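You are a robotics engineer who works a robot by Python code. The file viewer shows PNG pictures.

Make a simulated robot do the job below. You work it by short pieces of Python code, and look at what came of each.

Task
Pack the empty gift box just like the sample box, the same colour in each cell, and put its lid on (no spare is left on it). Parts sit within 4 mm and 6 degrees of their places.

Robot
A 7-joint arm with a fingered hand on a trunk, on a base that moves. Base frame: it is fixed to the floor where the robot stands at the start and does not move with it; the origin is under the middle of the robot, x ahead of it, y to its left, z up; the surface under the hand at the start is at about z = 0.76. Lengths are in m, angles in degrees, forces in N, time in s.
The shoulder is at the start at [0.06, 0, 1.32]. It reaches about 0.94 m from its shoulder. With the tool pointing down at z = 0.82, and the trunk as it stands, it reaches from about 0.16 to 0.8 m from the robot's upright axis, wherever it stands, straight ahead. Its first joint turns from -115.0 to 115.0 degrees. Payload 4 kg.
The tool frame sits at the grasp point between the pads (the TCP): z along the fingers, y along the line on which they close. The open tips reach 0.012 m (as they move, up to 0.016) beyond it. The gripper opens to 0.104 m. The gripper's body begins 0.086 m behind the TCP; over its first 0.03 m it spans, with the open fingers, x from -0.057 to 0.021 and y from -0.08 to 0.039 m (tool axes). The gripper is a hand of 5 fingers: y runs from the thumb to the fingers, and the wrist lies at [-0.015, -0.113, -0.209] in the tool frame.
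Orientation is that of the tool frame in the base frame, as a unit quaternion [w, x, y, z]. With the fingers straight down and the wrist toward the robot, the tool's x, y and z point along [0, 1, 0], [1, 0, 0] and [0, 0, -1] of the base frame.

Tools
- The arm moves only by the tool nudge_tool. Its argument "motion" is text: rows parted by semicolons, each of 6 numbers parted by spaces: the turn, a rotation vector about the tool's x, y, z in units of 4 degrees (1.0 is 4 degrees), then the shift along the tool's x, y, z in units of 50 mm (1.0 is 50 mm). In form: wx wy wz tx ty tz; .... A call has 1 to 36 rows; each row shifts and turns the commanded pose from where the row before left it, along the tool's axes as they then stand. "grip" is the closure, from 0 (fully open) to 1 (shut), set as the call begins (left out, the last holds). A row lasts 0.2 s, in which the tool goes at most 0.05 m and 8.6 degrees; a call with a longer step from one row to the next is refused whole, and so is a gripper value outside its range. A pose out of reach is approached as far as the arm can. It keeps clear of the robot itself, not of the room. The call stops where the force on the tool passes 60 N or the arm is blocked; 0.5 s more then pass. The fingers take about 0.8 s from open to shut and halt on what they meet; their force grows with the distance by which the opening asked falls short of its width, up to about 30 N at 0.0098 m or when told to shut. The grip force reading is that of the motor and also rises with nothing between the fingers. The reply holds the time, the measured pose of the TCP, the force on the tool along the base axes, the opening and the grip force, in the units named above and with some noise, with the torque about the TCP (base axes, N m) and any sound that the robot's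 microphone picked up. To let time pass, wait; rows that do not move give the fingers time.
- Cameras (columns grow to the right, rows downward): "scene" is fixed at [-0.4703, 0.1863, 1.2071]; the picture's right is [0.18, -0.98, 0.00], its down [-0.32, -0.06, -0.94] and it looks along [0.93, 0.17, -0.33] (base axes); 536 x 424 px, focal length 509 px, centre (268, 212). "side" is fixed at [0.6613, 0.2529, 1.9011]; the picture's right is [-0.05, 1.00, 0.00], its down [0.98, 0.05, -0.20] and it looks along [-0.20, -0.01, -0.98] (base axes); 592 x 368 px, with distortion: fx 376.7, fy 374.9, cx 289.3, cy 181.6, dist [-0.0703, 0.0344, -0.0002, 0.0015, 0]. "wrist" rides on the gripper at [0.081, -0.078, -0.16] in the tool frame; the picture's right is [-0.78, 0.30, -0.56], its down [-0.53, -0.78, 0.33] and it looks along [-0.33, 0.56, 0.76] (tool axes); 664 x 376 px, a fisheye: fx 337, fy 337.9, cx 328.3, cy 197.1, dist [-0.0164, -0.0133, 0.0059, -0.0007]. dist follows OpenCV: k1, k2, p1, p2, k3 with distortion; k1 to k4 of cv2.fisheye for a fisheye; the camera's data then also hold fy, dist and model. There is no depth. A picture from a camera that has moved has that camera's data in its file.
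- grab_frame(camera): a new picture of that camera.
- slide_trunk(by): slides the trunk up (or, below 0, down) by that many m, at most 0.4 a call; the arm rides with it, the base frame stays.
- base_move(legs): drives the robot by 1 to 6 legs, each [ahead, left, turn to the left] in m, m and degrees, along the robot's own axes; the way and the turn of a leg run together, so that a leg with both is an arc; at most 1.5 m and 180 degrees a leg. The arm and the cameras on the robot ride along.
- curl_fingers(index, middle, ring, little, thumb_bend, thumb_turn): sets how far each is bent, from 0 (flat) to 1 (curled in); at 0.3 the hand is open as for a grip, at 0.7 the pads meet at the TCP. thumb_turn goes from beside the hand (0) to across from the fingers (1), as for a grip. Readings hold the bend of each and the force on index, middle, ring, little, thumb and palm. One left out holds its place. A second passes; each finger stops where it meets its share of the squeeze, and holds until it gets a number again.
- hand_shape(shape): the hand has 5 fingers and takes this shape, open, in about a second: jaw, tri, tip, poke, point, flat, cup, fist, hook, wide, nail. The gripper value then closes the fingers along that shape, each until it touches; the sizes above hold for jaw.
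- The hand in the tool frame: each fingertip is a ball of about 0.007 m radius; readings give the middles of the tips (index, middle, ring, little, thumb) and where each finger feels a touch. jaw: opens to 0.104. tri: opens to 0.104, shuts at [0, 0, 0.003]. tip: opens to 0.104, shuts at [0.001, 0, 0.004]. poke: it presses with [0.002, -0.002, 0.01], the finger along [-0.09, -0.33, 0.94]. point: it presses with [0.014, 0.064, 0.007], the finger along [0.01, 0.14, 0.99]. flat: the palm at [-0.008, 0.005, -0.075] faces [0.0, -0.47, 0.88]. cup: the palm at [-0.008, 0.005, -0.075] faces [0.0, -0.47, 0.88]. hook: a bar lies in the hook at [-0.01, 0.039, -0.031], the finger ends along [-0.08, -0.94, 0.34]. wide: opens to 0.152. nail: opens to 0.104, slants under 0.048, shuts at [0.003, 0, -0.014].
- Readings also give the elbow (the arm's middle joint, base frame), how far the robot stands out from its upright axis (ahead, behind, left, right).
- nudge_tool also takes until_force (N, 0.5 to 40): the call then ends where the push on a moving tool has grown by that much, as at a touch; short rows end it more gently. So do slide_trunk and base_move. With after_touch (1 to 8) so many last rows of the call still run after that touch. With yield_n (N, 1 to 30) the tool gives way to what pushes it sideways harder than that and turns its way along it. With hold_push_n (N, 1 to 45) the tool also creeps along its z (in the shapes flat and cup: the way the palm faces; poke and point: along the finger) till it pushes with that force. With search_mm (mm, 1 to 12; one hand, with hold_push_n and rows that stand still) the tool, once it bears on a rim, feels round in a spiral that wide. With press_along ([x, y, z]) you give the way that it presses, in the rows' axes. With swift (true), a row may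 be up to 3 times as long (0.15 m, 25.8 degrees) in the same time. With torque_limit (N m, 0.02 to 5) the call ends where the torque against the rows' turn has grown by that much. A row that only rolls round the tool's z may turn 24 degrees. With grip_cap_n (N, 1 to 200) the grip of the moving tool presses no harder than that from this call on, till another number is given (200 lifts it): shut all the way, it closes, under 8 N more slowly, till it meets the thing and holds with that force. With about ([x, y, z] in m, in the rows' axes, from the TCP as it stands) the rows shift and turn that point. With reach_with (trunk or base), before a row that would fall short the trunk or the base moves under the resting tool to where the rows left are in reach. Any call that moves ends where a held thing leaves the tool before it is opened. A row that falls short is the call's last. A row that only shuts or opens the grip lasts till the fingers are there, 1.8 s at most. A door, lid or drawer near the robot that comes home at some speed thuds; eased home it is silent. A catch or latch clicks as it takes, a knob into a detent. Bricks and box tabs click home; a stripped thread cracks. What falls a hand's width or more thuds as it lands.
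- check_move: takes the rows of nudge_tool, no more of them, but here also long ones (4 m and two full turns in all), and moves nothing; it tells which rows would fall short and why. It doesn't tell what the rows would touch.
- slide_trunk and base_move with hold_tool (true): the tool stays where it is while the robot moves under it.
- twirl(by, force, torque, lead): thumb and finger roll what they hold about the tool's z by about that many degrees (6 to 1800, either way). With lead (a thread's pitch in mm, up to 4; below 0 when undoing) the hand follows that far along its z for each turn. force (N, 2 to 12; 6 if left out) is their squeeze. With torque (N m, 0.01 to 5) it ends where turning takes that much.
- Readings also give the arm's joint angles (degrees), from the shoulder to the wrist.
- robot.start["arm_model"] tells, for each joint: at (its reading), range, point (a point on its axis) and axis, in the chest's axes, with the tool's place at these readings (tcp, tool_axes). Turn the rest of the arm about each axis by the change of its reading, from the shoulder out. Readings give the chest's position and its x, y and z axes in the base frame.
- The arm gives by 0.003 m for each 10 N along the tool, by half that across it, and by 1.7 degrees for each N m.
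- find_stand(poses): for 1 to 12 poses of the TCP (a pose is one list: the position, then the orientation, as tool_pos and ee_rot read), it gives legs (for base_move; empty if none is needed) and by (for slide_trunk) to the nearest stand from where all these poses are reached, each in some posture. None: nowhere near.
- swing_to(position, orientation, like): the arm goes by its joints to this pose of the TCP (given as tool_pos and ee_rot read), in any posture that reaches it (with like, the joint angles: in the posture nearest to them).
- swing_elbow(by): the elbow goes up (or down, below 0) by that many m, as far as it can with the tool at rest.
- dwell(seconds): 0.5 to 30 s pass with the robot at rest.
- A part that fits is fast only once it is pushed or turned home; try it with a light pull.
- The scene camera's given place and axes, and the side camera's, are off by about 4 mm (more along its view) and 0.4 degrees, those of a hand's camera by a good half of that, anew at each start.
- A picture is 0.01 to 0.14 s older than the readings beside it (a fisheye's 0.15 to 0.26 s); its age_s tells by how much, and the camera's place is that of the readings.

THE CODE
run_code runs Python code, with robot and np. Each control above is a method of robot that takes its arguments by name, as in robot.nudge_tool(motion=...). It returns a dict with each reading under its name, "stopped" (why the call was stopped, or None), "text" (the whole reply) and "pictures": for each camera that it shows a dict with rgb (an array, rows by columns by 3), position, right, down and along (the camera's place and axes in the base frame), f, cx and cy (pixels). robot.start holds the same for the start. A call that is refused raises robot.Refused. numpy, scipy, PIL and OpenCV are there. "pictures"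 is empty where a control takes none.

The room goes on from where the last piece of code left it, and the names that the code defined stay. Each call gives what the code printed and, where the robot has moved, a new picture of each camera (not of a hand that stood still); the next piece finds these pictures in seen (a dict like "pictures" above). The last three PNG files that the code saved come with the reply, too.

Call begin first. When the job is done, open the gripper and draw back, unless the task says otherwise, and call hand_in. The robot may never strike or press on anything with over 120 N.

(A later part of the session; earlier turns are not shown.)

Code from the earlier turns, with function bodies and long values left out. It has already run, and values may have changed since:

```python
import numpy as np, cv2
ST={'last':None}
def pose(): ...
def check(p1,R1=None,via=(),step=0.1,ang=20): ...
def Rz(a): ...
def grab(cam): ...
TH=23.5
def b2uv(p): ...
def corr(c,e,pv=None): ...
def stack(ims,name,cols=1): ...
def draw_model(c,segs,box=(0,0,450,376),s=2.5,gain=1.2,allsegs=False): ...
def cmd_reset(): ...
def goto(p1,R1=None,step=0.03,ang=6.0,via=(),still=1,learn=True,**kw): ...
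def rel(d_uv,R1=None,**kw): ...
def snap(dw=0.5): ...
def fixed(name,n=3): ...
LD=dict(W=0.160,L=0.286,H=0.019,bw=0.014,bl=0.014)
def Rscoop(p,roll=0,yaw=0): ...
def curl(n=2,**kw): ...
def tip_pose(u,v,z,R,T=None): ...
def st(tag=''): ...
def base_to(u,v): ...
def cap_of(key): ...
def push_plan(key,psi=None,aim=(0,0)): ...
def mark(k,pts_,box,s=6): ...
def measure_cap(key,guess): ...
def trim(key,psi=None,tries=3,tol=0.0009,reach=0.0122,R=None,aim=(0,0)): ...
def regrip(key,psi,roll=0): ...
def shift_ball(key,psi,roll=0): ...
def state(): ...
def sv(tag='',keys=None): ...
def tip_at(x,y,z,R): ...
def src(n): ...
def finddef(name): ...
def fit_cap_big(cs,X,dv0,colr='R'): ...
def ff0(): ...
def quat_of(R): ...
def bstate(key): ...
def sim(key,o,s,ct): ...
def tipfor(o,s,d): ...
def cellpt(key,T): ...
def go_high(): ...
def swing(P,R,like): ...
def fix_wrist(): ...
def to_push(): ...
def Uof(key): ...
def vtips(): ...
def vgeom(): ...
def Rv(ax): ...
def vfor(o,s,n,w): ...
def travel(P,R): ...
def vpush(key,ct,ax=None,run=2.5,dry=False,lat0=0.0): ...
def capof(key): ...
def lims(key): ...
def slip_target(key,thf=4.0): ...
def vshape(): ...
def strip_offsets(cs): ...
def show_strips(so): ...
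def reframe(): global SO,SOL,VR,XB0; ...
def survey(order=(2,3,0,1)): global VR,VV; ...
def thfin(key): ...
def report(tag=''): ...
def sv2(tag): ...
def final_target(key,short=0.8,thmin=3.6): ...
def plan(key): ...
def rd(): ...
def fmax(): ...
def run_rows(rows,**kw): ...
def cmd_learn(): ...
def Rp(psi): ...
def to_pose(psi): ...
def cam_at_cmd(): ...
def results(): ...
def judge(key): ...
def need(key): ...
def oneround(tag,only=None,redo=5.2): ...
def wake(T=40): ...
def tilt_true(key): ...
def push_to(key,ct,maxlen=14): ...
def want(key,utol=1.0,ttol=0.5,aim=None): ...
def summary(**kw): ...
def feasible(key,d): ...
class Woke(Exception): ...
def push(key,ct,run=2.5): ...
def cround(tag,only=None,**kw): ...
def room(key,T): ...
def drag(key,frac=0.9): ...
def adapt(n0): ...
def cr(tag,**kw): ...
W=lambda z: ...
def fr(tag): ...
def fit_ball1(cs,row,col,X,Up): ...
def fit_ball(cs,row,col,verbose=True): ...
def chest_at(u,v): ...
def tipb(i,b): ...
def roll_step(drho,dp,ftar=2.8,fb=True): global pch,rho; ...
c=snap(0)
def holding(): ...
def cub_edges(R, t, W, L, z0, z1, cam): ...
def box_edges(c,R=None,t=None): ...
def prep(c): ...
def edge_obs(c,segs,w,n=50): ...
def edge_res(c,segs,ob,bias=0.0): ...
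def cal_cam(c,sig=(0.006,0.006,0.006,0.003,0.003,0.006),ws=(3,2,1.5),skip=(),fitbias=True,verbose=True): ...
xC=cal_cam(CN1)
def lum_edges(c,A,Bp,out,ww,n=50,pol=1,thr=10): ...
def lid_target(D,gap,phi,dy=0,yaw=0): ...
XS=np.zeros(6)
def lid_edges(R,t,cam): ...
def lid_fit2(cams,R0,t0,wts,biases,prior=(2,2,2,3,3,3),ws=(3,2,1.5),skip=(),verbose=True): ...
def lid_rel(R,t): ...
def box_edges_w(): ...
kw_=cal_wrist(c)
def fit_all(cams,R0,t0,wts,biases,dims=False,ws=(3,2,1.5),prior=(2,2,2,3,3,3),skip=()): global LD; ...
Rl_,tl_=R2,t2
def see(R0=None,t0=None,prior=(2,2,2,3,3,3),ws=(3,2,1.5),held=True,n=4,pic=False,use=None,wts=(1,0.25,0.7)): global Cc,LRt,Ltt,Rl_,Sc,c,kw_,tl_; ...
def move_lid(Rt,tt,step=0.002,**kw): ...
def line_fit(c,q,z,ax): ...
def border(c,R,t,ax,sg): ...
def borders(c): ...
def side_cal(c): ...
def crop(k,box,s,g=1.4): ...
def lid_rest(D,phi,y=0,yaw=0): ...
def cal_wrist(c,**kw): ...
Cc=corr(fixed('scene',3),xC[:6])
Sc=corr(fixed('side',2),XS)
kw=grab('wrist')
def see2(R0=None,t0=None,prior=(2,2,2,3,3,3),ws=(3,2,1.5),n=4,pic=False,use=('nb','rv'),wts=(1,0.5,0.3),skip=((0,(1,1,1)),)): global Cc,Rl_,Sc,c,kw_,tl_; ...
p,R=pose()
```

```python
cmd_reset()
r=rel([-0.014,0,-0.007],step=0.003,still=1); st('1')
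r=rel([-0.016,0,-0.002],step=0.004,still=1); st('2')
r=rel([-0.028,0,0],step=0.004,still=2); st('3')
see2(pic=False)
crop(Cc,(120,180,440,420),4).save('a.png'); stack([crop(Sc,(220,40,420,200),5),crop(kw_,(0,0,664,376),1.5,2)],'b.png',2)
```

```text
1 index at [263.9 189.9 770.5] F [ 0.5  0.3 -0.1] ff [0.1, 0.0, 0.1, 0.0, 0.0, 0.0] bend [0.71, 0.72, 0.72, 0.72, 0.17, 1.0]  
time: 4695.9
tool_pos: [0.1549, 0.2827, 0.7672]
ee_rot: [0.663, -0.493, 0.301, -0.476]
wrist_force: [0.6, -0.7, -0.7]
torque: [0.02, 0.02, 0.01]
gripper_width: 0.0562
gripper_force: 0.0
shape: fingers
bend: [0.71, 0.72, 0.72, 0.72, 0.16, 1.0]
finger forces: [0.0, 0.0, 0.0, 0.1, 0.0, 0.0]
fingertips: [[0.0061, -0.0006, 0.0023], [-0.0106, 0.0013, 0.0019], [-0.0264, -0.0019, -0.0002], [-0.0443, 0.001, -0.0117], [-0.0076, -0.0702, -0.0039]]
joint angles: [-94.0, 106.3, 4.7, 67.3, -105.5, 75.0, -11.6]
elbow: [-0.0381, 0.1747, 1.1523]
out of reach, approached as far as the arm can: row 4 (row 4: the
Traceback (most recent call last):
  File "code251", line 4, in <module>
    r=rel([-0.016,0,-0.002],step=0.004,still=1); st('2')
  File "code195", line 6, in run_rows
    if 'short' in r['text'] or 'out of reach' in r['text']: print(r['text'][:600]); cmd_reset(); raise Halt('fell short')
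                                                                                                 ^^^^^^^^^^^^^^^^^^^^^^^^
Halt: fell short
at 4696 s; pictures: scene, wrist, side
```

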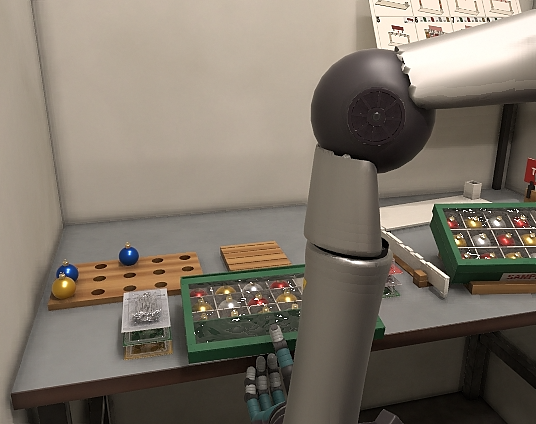

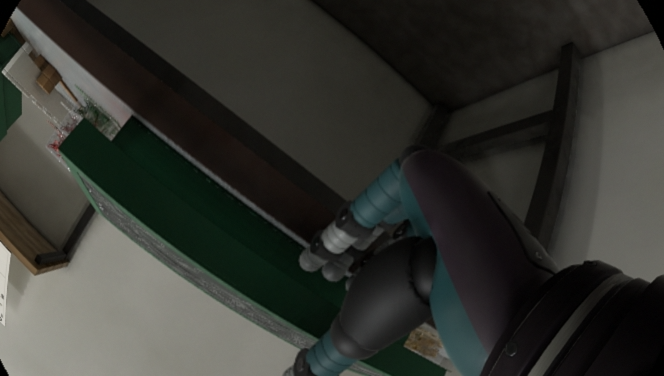

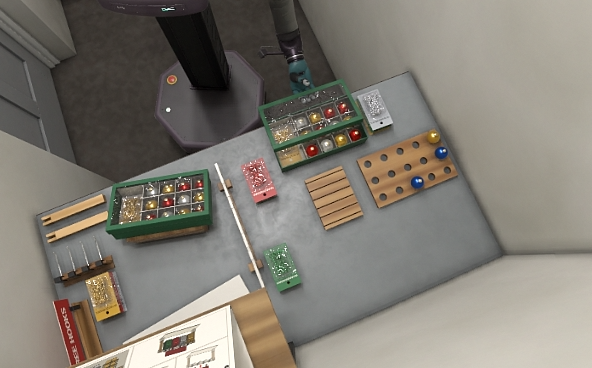

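```python
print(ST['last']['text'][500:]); st()
p,R=pose(); T=np.array(ST['last']['fingertips'][0]); tip=b2uv(p+R@T); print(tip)
for pit in (109,104,100,95,90):
    for du in (-0.01,-0.035):
        R1=Rscoop(pit); p1=tip_pose(tip[0]+du,tip[1],tip[2],R1,T)
        print(pit,du,check(p1,R1,step=0.005,ang=2).split('\n')[0][:250])
print(finddef('base_to'))
```

```text
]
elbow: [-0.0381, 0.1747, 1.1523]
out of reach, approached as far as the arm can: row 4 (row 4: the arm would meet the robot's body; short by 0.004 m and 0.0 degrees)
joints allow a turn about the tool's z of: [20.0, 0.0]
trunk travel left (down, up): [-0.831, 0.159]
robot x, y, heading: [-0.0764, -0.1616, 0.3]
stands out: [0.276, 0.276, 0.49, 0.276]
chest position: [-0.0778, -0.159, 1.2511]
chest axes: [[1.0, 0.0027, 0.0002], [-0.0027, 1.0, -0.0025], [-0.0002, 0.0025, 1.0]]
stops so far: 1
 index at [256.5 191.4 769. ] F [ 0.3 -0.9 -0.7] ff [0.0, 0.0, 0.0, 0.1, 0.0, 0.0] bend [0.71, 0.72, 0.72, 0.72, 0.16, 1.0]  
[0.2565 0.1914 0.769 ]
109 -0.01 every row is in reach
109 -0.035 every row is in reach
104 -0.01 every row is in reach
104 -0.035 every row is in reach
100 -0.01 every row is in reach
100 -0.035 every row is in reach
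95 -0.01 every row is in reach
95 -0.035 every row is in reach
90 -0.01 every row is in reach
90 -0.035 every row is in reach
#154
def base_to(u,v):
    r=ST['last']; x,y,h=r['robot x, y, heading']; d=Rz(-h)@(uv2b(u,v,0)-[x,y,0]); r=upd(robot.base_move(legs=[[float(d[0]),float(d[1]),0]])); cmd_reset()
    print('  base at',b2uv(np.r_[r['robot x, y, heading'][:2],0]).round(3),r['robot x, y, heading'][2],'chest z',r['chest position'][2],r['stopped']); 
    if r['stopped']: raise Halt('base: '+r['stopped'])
at 4696 s; pictures: scene, wrist, side
```

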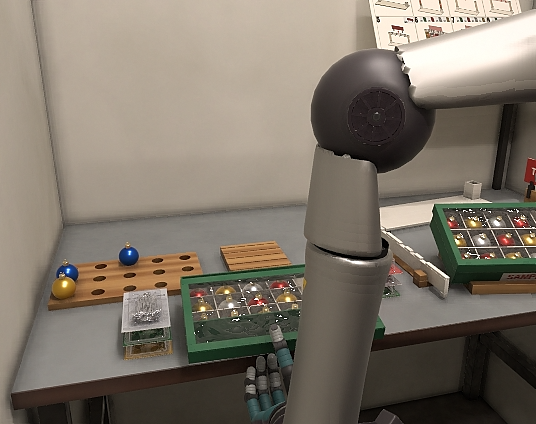

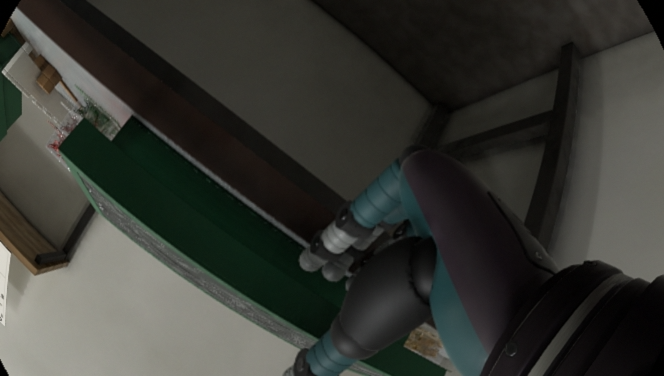

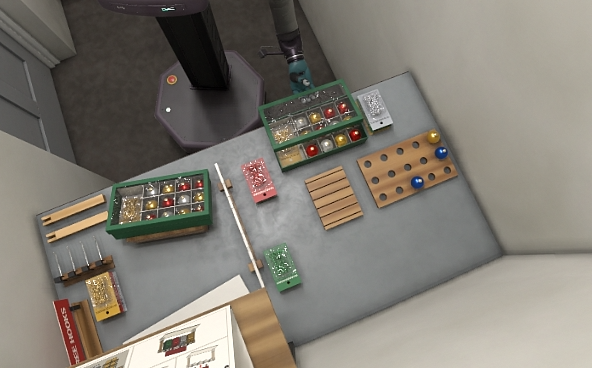

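```python
cmd_reset()
for pit,du in ((100,-0.008),(90,-0.020),(80,-0.034)):
    R1=Rscoop(pit); p1=tip_pose(tip[0]+du,tip[1],0.769,R1,T)
    r=goto(p1,R1,step=0.004,ang=2.5); st(pit); print(r['joint angles'])
see2(pic=False)
crop(Cc,(120,180,440,420),4).save('a.png'); stack([crop(Sc,(220,40,420,200),5),crop(kw_,(0,0,664,376),1.5,2)],'b.png',2)
```

```text
100 index at [246.  190.3 770.7] F [ 0.2  0.5 -0.3] ff [0.0, 0.0, 0.0, 0.1, 0.0, 0.0] bend [0.71, 0.72, 0.72, 0.72, 0.16, 1.0]  
[-92.1, 99.4, 5.9, 77.6, -110.0, 67.5, -5.0]
90 index at [237.4 190.3 768.8] F [ 1.2 -0.6  0.3] ff [0.0, 0.0, 0.0, 0.1, 0.0, 0.1] bend [0.71, 0.72, 0.72, 0.72, 0.22, 1.0]  
[-88.9, 93.4, 8.2, 84.2, -111.4, 59.5, -6.2]
80 index at [221.5 190.6 771. ] F [-1.   0.4  0.1] ff [0.1, 0.0, 0.0, 0.0, 0.0, 0.0] bend [0.71, 0.72, 0.72, 0.72, 0.17, 1.0]  
[-85.4, 88.0, 10.7, 89.6, -111.9, 51.6, -8.5]
  wrist [-0.04  0.11  0.38] [1.9 0.  3.5] nb:50/0.03
     01-1:21/-0.07 0-11:19/-0.02 211:8/-0.01 2-1-1:8/0.01 w0-1:9/-0.36
     011:27/0.18 0-1-1:20/-0.01 11-1:9/0.66 1-11:41/-0.29 211:8/0.05 2-1-1:8/-0.35 w01:48/-0.31 w1-1:15/-0.29
     0-11:38/0.42 111:24/0.10 1-1-1:6/-1.83 2-11:8/-2.00 2-1-1:7/-2.01
  lid: D 55.0 gap 3.0  y far -0.7 near 1.8  roll 0.23 slope -11.81 yaw -0.89  near z -30.0
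   dims [ 0. -0. -0.]
at 4700 s; pictures: scene, wrist, side, a.png, b.png
```

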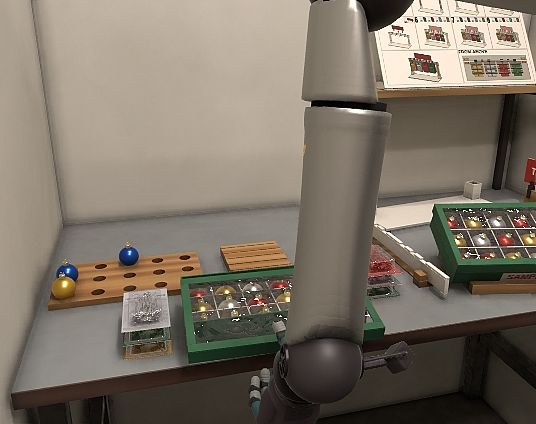

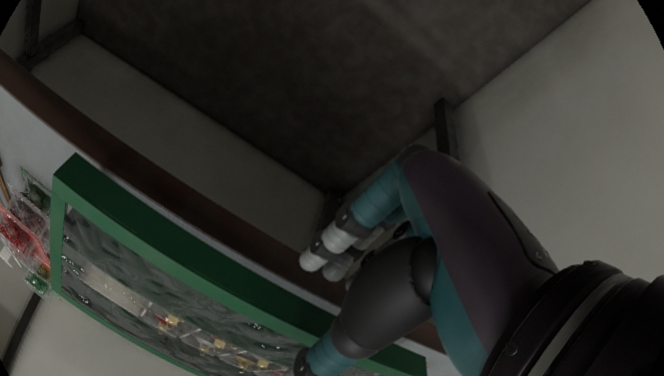

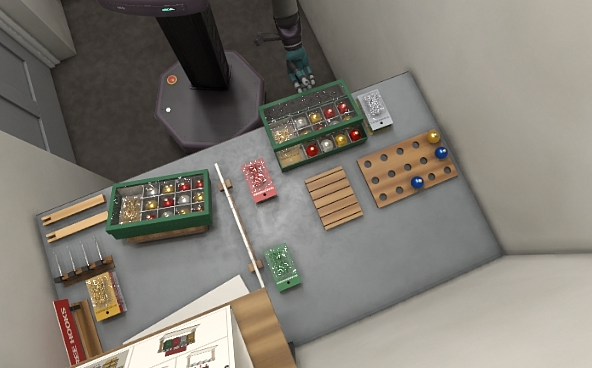

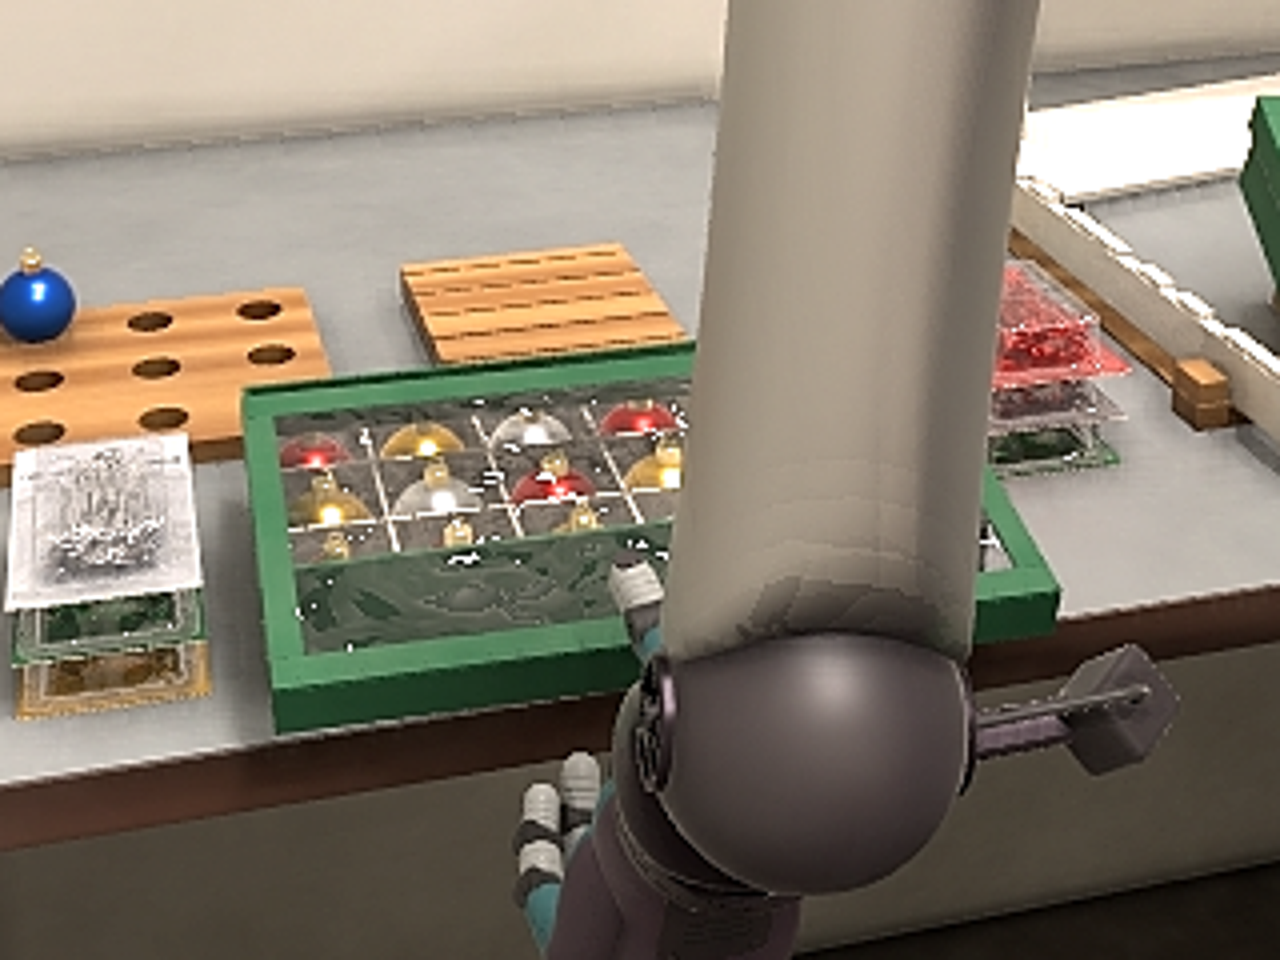

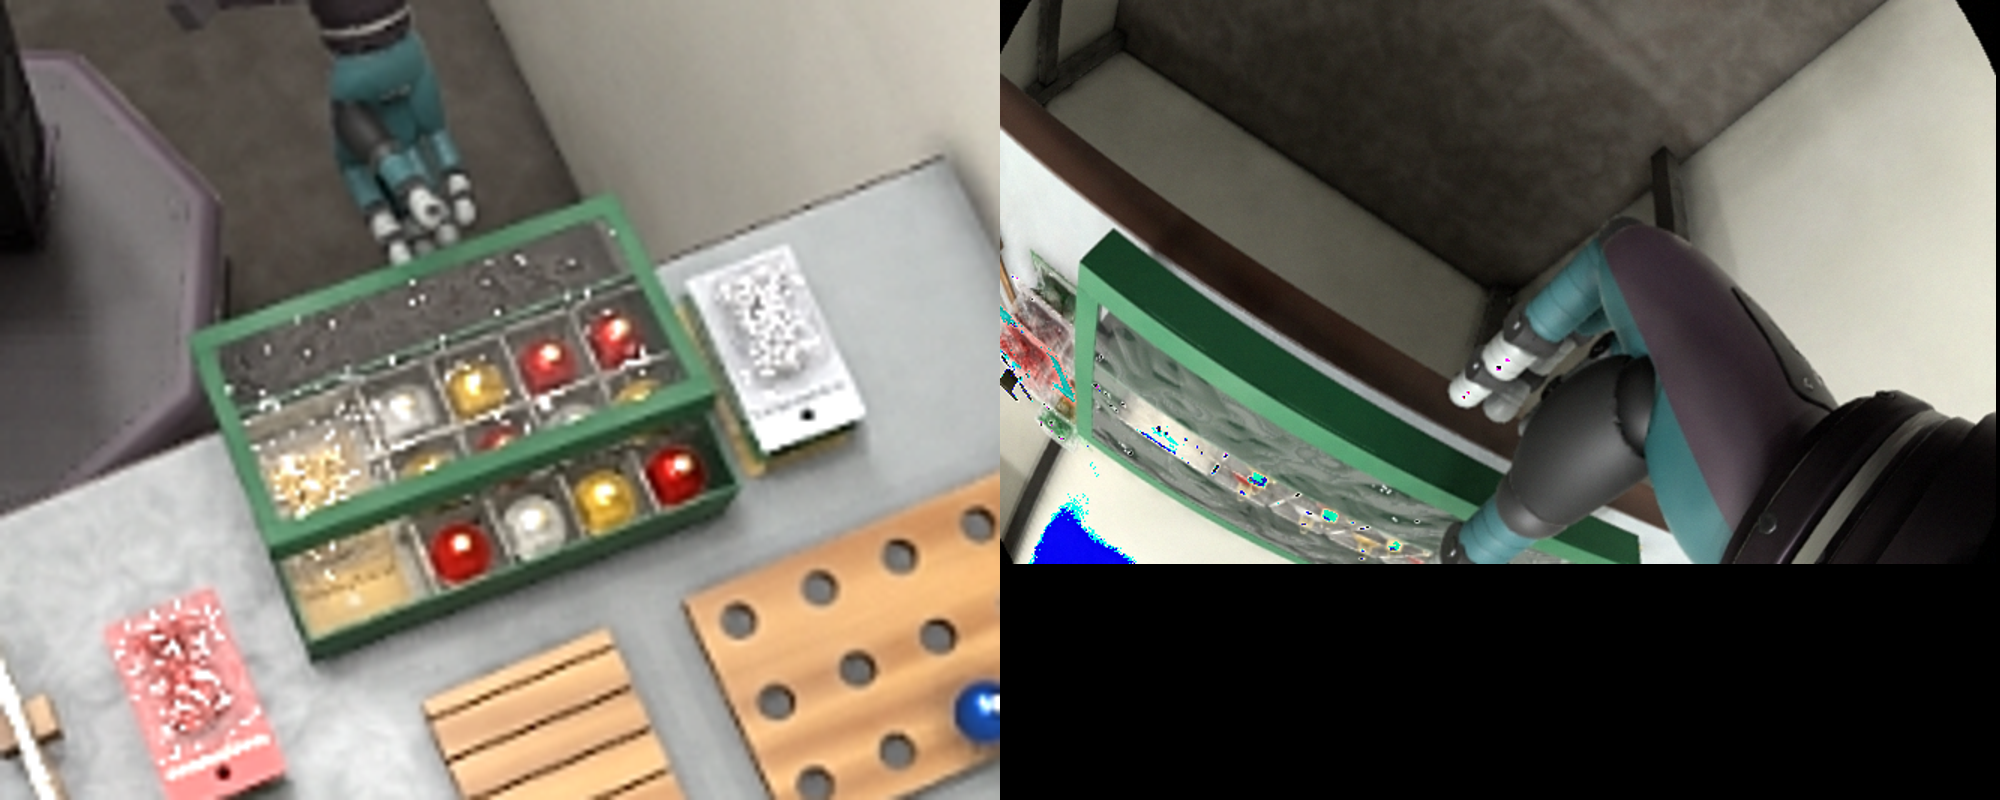

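```python
r=curl(2,middle=.84,ring=.84,little=.84); tp=np.array(r['fingertips']); print(tp*1000, r['bend'])
T=tp[0]; RP=Rscoop(80)
def push_pt(D,h=0.006,y=-0.003):
    s=np.arcsin(0.0195/(0.1576-D)); R,t=lid_target(D,0.0,-np.degrees(s),0,0)
    return t+R@np.array([-LD['W']/2-0.007,y,-h])
for D in (0.062,0.055,0.04,0.025,0.008,0): print(D,(b2uv(push_pt(D))*1000).round(1))
p,R=pose(); print([(b2uv(p+R@t_)*1000).round(1) for t_ in tp])
P=b2uv(push_pt(0.055)); 
r=goto(tip_pose(0.219,P[1],P[2]-0.002,RP,T),RP,step=0.008); st('front')
print(check(push_pt(0)-RP@T,RP,step=0.005))
```

```text
[[  6.1  -0.6   2.3]
 [ -9.5 -11.2 -10.9]
 [-25.3 -10.1 -10.8]
 [-44.3   1.  -11.7]
 [ -6.5 -70.5  -4.1]] [0.71, 0.79, 0.77, 0.72, 0.15, 1.0]
0.062 [225.4 179.5 797.4]
0.055 [232.2 179.5 799.8]
0.04 [246.8 179.5 803.9]
0.025 [261.6 179.4 807.1]
0.008 [278.5 179.4 809.9]
0 [286.4 179.4 811.1]
[array([221.5, 190.7, 771. ]), array([210.5, 206.3, 783.8]), array([210.5, 222.1, 782.8]), array([207.8, 241.2, 772.1]), array([227.6, 202.9, 841. ])]
front index at [219.3 178.9 797.3] F [-0.1 -0.5 -1.2] ff [0.0, 0.1, 0.1, 0.0, 0.0, 0.1] bend [0.71, 0.81, 0.79, 0.72, 0.15, 1.0]  
every row is in reach
fingertips at the last pose, as now bent (base frame): [[0.191, 0.278, 0.811], [0.167, 0.286, 0.826], [0.163, 0.3, 0.827], [0.157, 0.318, 0.812], [0.19, 0.294, 0.882]]
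at 4704 s; pictures: scene, wrist, side
```

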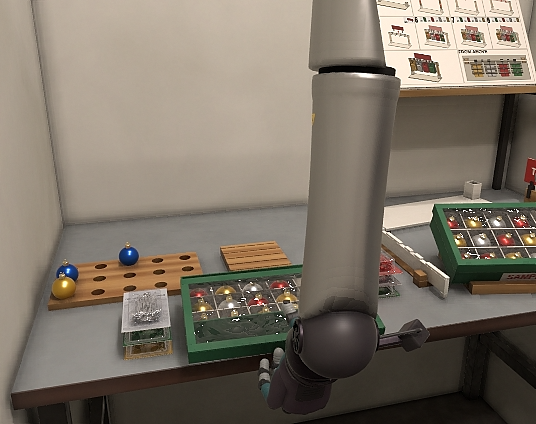

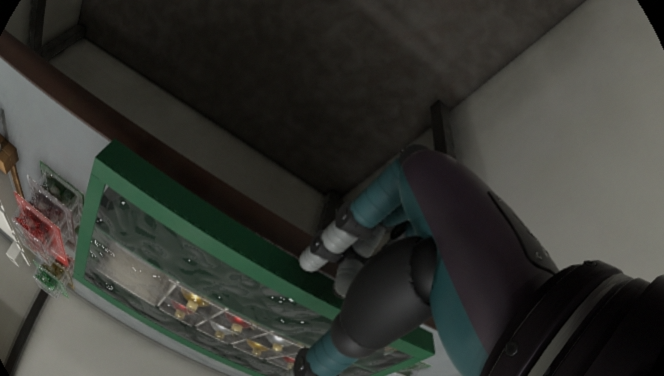

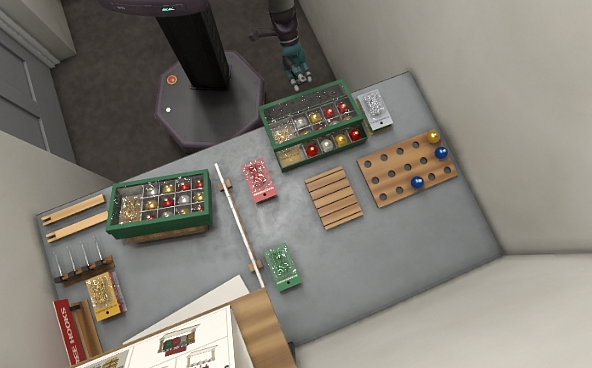

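```python
def push_to(Ds,step=0.0015,y=-0.003,h=0.006,**kw):
    way=[(push_pt(D,h,y)-RP@T,RP) for D in Ds]
    r=goto(way[-1][0],RP,via=way[:-1],step=step,still=2,learn=False,**kw); st('push %.1f'%(Ds[-1]*1000)); return r
def views():
    crop(Cc,(160,240,420,380),6).save('a.png'); stack([crop(Sc,(240,60,400,185),6.2),crop(kw_,(0,0,664,376),1.5,1.6)],'b.png',2)
r=push_to([0.058,0.05,0.043])
see2(*lid_rest(0.043,-9.8,0,-0.5),ws=(4,2,1.5),wts=(1,0.7,0.2)); views()
```

```text
push 43.0 index at [243.6 179.1 803.4] F [-0.1 -0.1 -0. ] ff [0.2, 0.0, 0.0, 0.0, 0.0, 0.0] bend [0.71, 0.84, 0.84, 0.72, 0.28, 1.0]  
  wrist [-0.06  0.02  0.27] [0.8 0.  1.1] nb:49/-0.00
     01-1:23/0.14 0-11:13/-0.14 211:7/-0.10 w0-1:5/-0.13
     011:24/-0.01 0-1-1:21/0.06 11-1:5/0.61 1-11:21/-0.17 211:7/0.18 2-1-1:5/0.49 w01:36/-0.10 w1-1:17/-0.15
     011:14/-1.04 0-11:43/0.38 111:37/2.35 w0-1:4/1.06
  lid: D 43.1 gap 2.8  y far -0.4 near 1.3  roll 0.64 slope -10.35 yaw -0.62  near z -26.2
   dims [ 0.  0. -0.]
at 4709 s; pictures: scene, wrist, side, a.png, b.png
```

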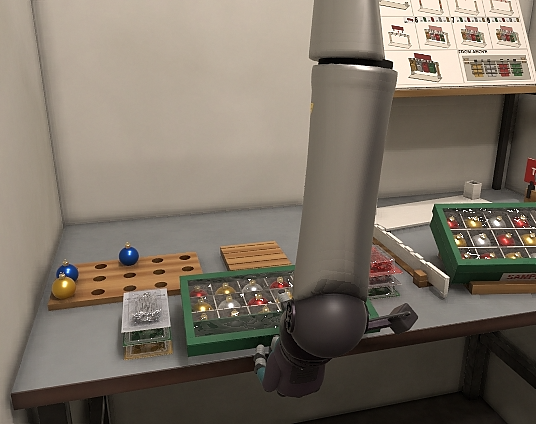

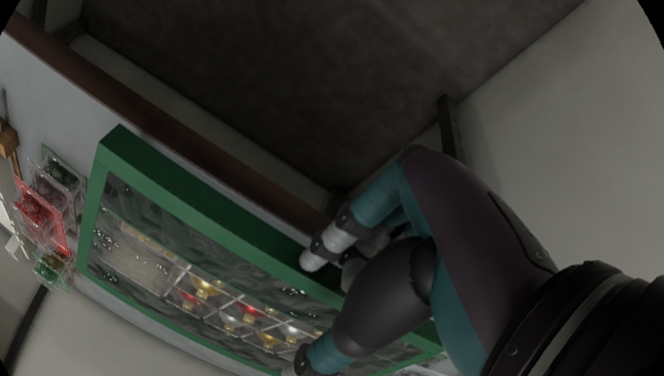

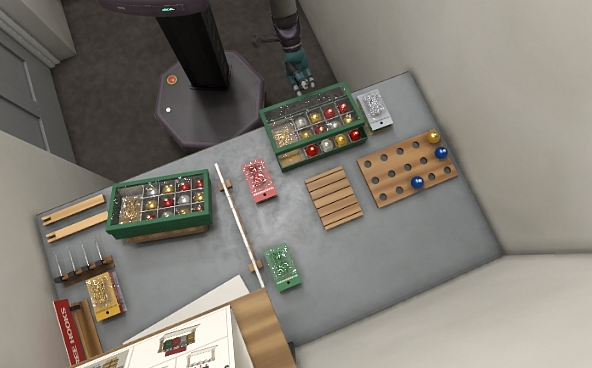

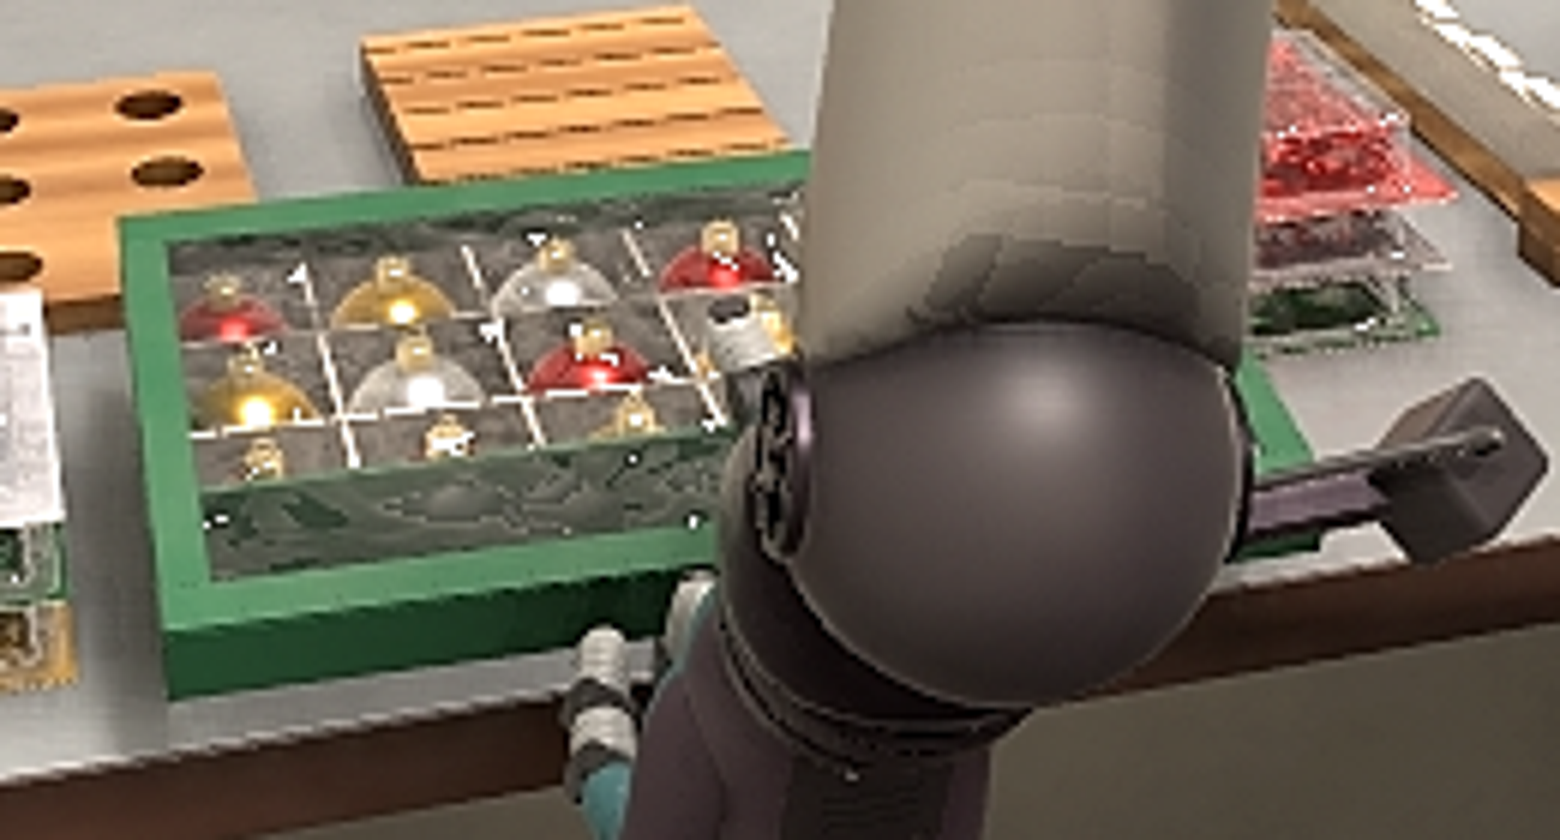

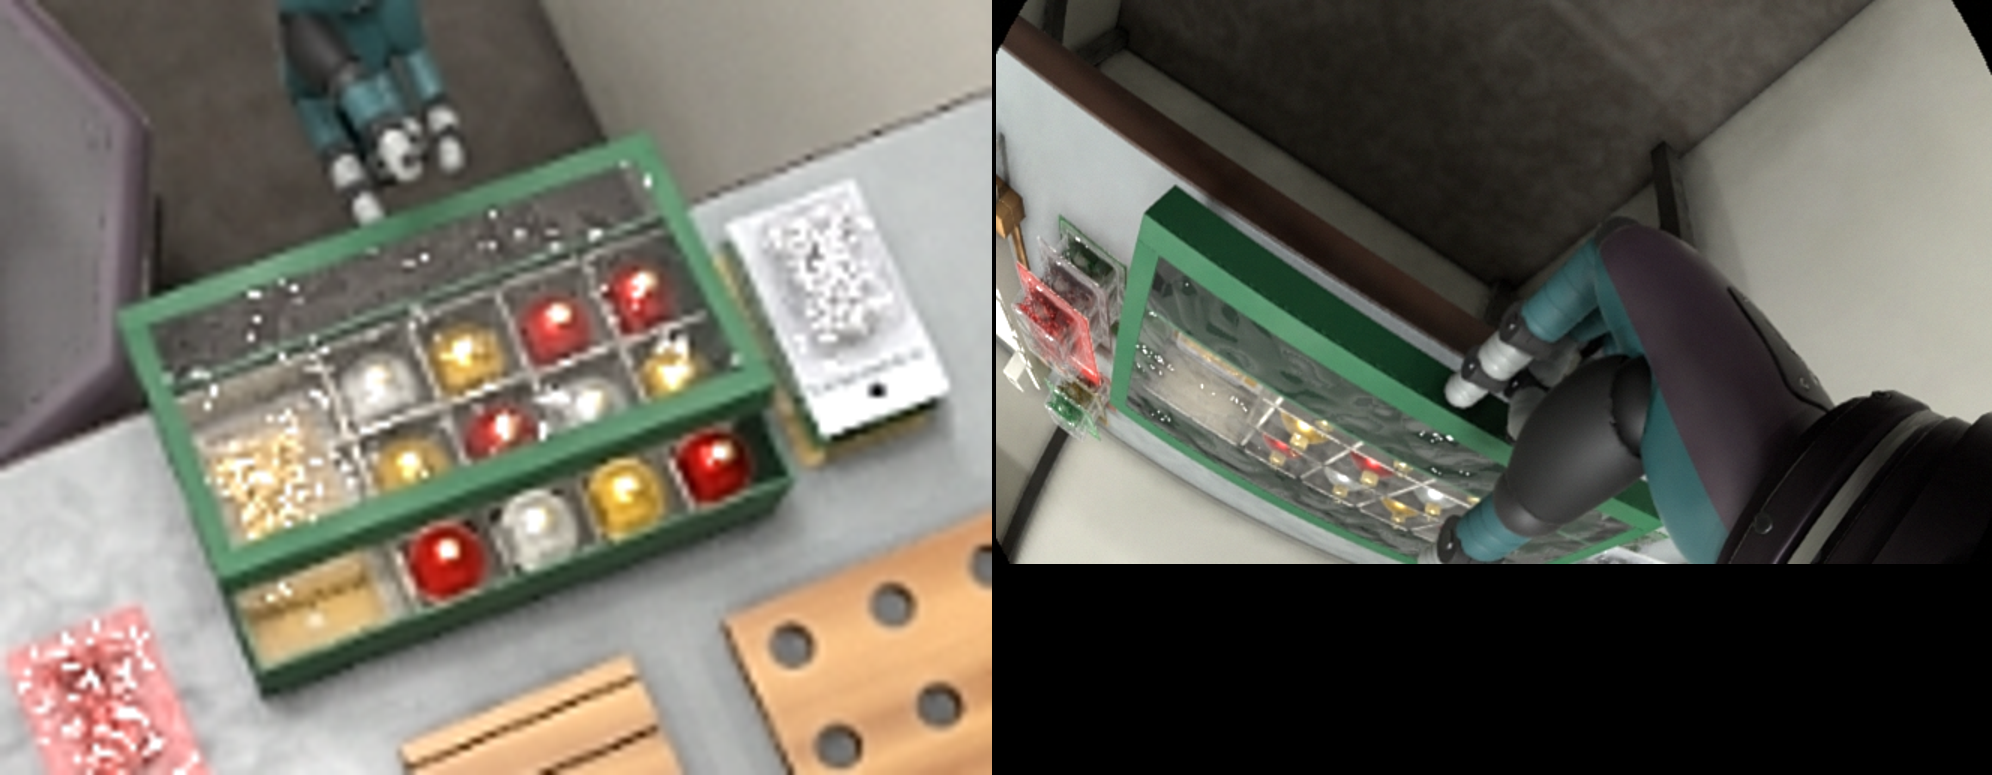

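```python
r=push_to([0.036,0.029,0.022])
see2(*lid_rest(0.022,-8.3,0,-0.4),ws=(4,2,1.5),wts=(1,0.7,0.2),skip=()); views()
```

```text
push 22.0 index at [265.5 178.7 808.3] F [-0.3  0.2 -0. ] ff [0.1, 0.0, 0.1, 0.1, 0.0, 0.0] bend [0.71, 0.84, 0.84, 0.72, 0.15, 1.0]  
     01-1:23/0.02 0-11:10/-0.92 111:31/-0.02 211:8/-0.16 2-1-1:4/-0.95 w0-1:10/-0.05
     011:24/0.01 0-1-1:26/0.09 11-1:6/0.19 1-11:10/0.09 w01:23/0.28 w1-1:20/-0.15
     011:20/-2.47 0-11:39/-0.82 111:39/1.50 w0-1:5/-0.00
  lid: D 23.5 gap 1.7  y far 0.4 near -0.2  roll 0.50 slope -7.95 yaw 0.20  near z -20.6
   dims [-0. -0.  0.]
at 4713 s; pictures: scene, wrist, side, a.png, b.png
```

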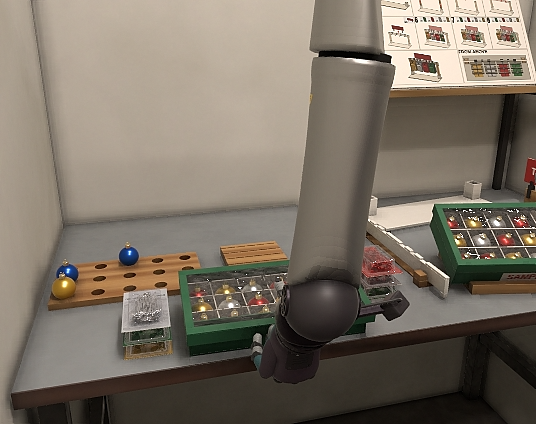

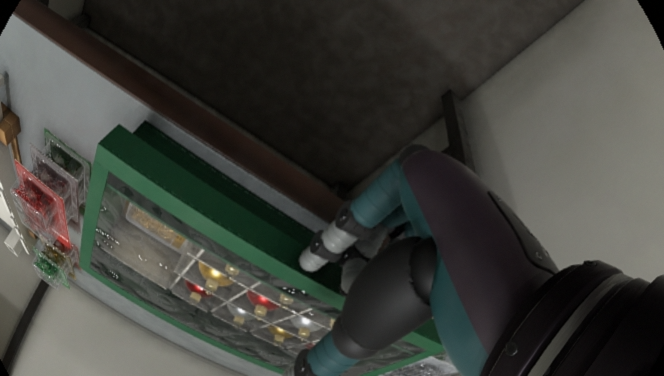

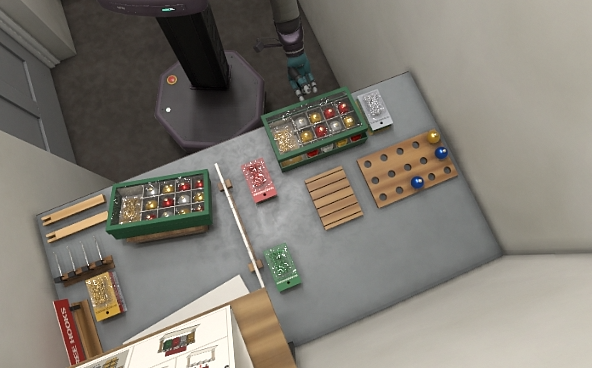

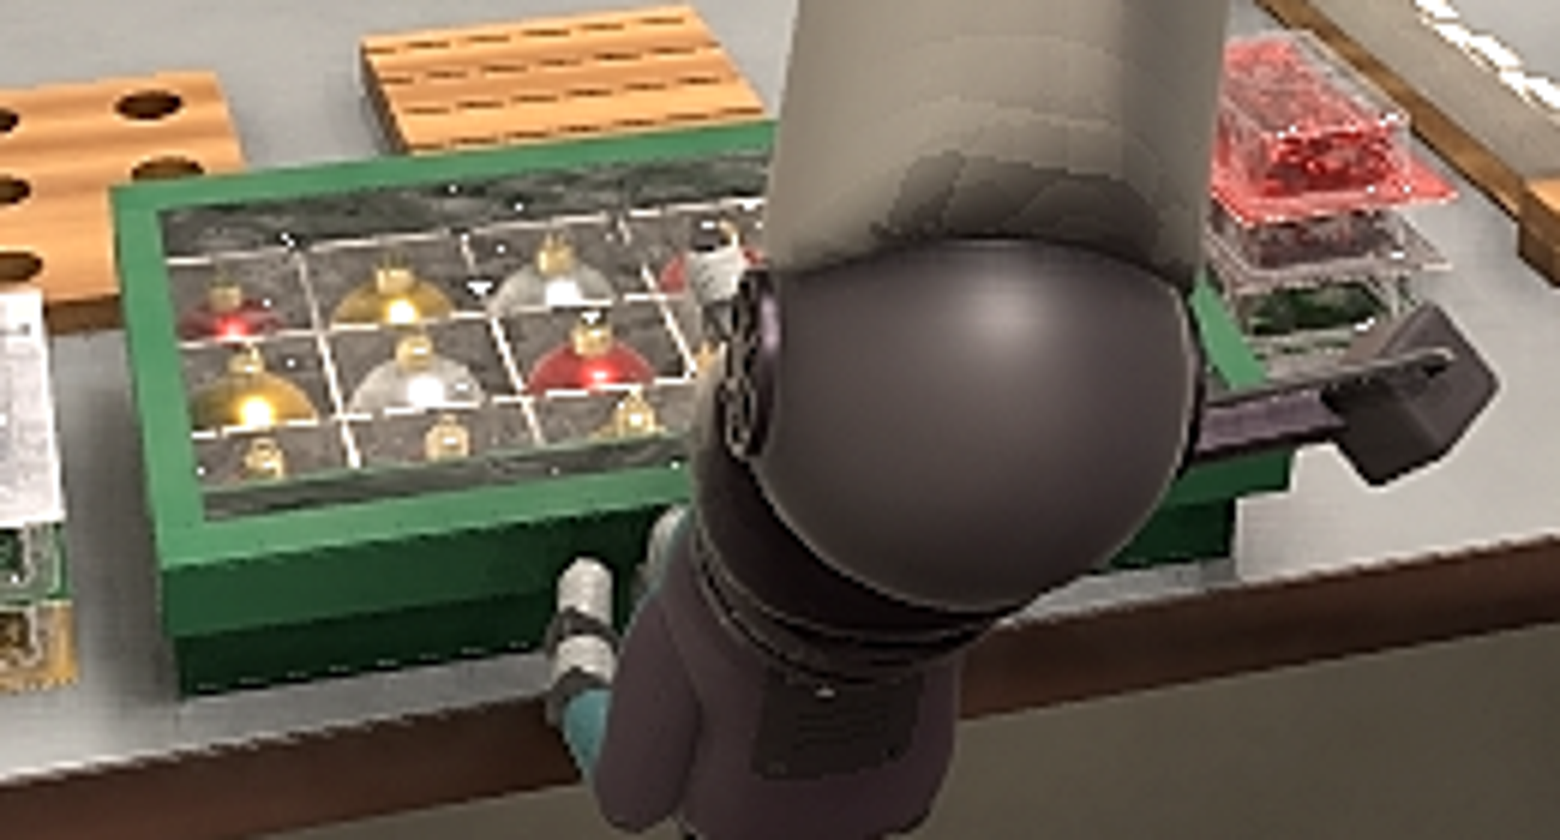

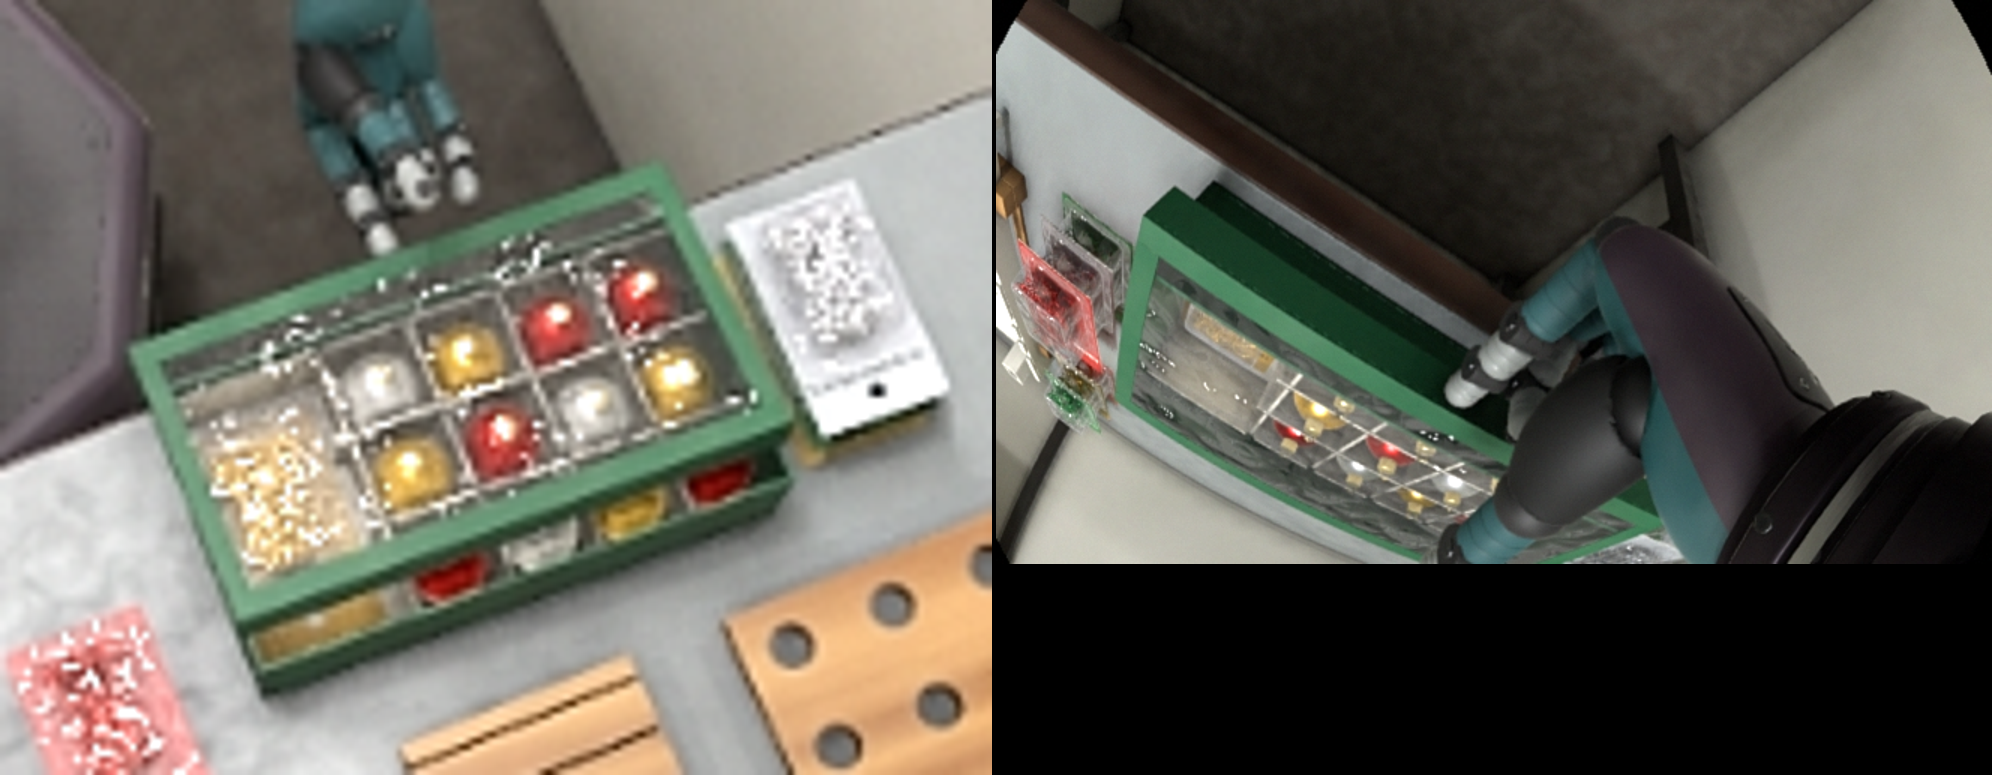

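```python
r=push_to([0.026],y=-0.003); r=push_to([0.026],y=0.0005,h=0.007)
r=push_to([0.022,0.015,0.008],y=0.0005,h=0.007)
see2(*lid_rest(0.008,-7.5,0,0.2),ws=(4,2,1.5),wts=(1,0.7,0.1),skip=()); views()
```

```text
push 26.0 index at [260.2 179.  807. ] F [-0.   0.1  0.1] ff [0.0, 0.0, 0.0, 0.1, 0.2, 0.1] bend [0.71, 0.84, 0.84, 0.72, 0.15, 1.0]  
push 26.0 index at [259.7 182.6 806.2] F [ 0.6 -0.1 -0.2] ff [0.0, 0.0, 0.1, 0.1, 0.0, 0.0] bend [0.71, 0.84, 0.84, 0.72, 0.15, 1.0]  
push 8.0 index at [278.8 182.7 808.9] F [-0.3 -0.1 -0.2] ff [0.3, 0.1, 0.1, 0.0, 0.0, 0.1] bend [0.71, 0.84, 0.84, 0.72, 0.14, 1.0]  
  wrist [-0.05 -0.01 -0.01] [-0.9 -0.4 -0.8] nb:18/-0.05 rv:9/0.01
     01-1:26/-0.02 0-11:7/-0.23 111:32/-0.00 211:8/0.03 2-1-1:6/-0.11 w0-1:18/0.01
     011:20/0.19 0-1-1:28/0.15 11-1:4/1.40 w01:47/0.08 w1-1:24/-0.15
     011:23/-0.06 0-11:42/0.05 111:40/-0.12 2-1-1:18/-0.16 w0-1:31/0.52
  lid: D 7.9 gap 1.0  y far 0.2 near 0.8  roll -0.04 slope -8.17 yaw -0.21  near z -21.9
   dims [-0.  0.  0.]
at 4718 s; pictures: scene, wrist, side, a.png, b.png
```

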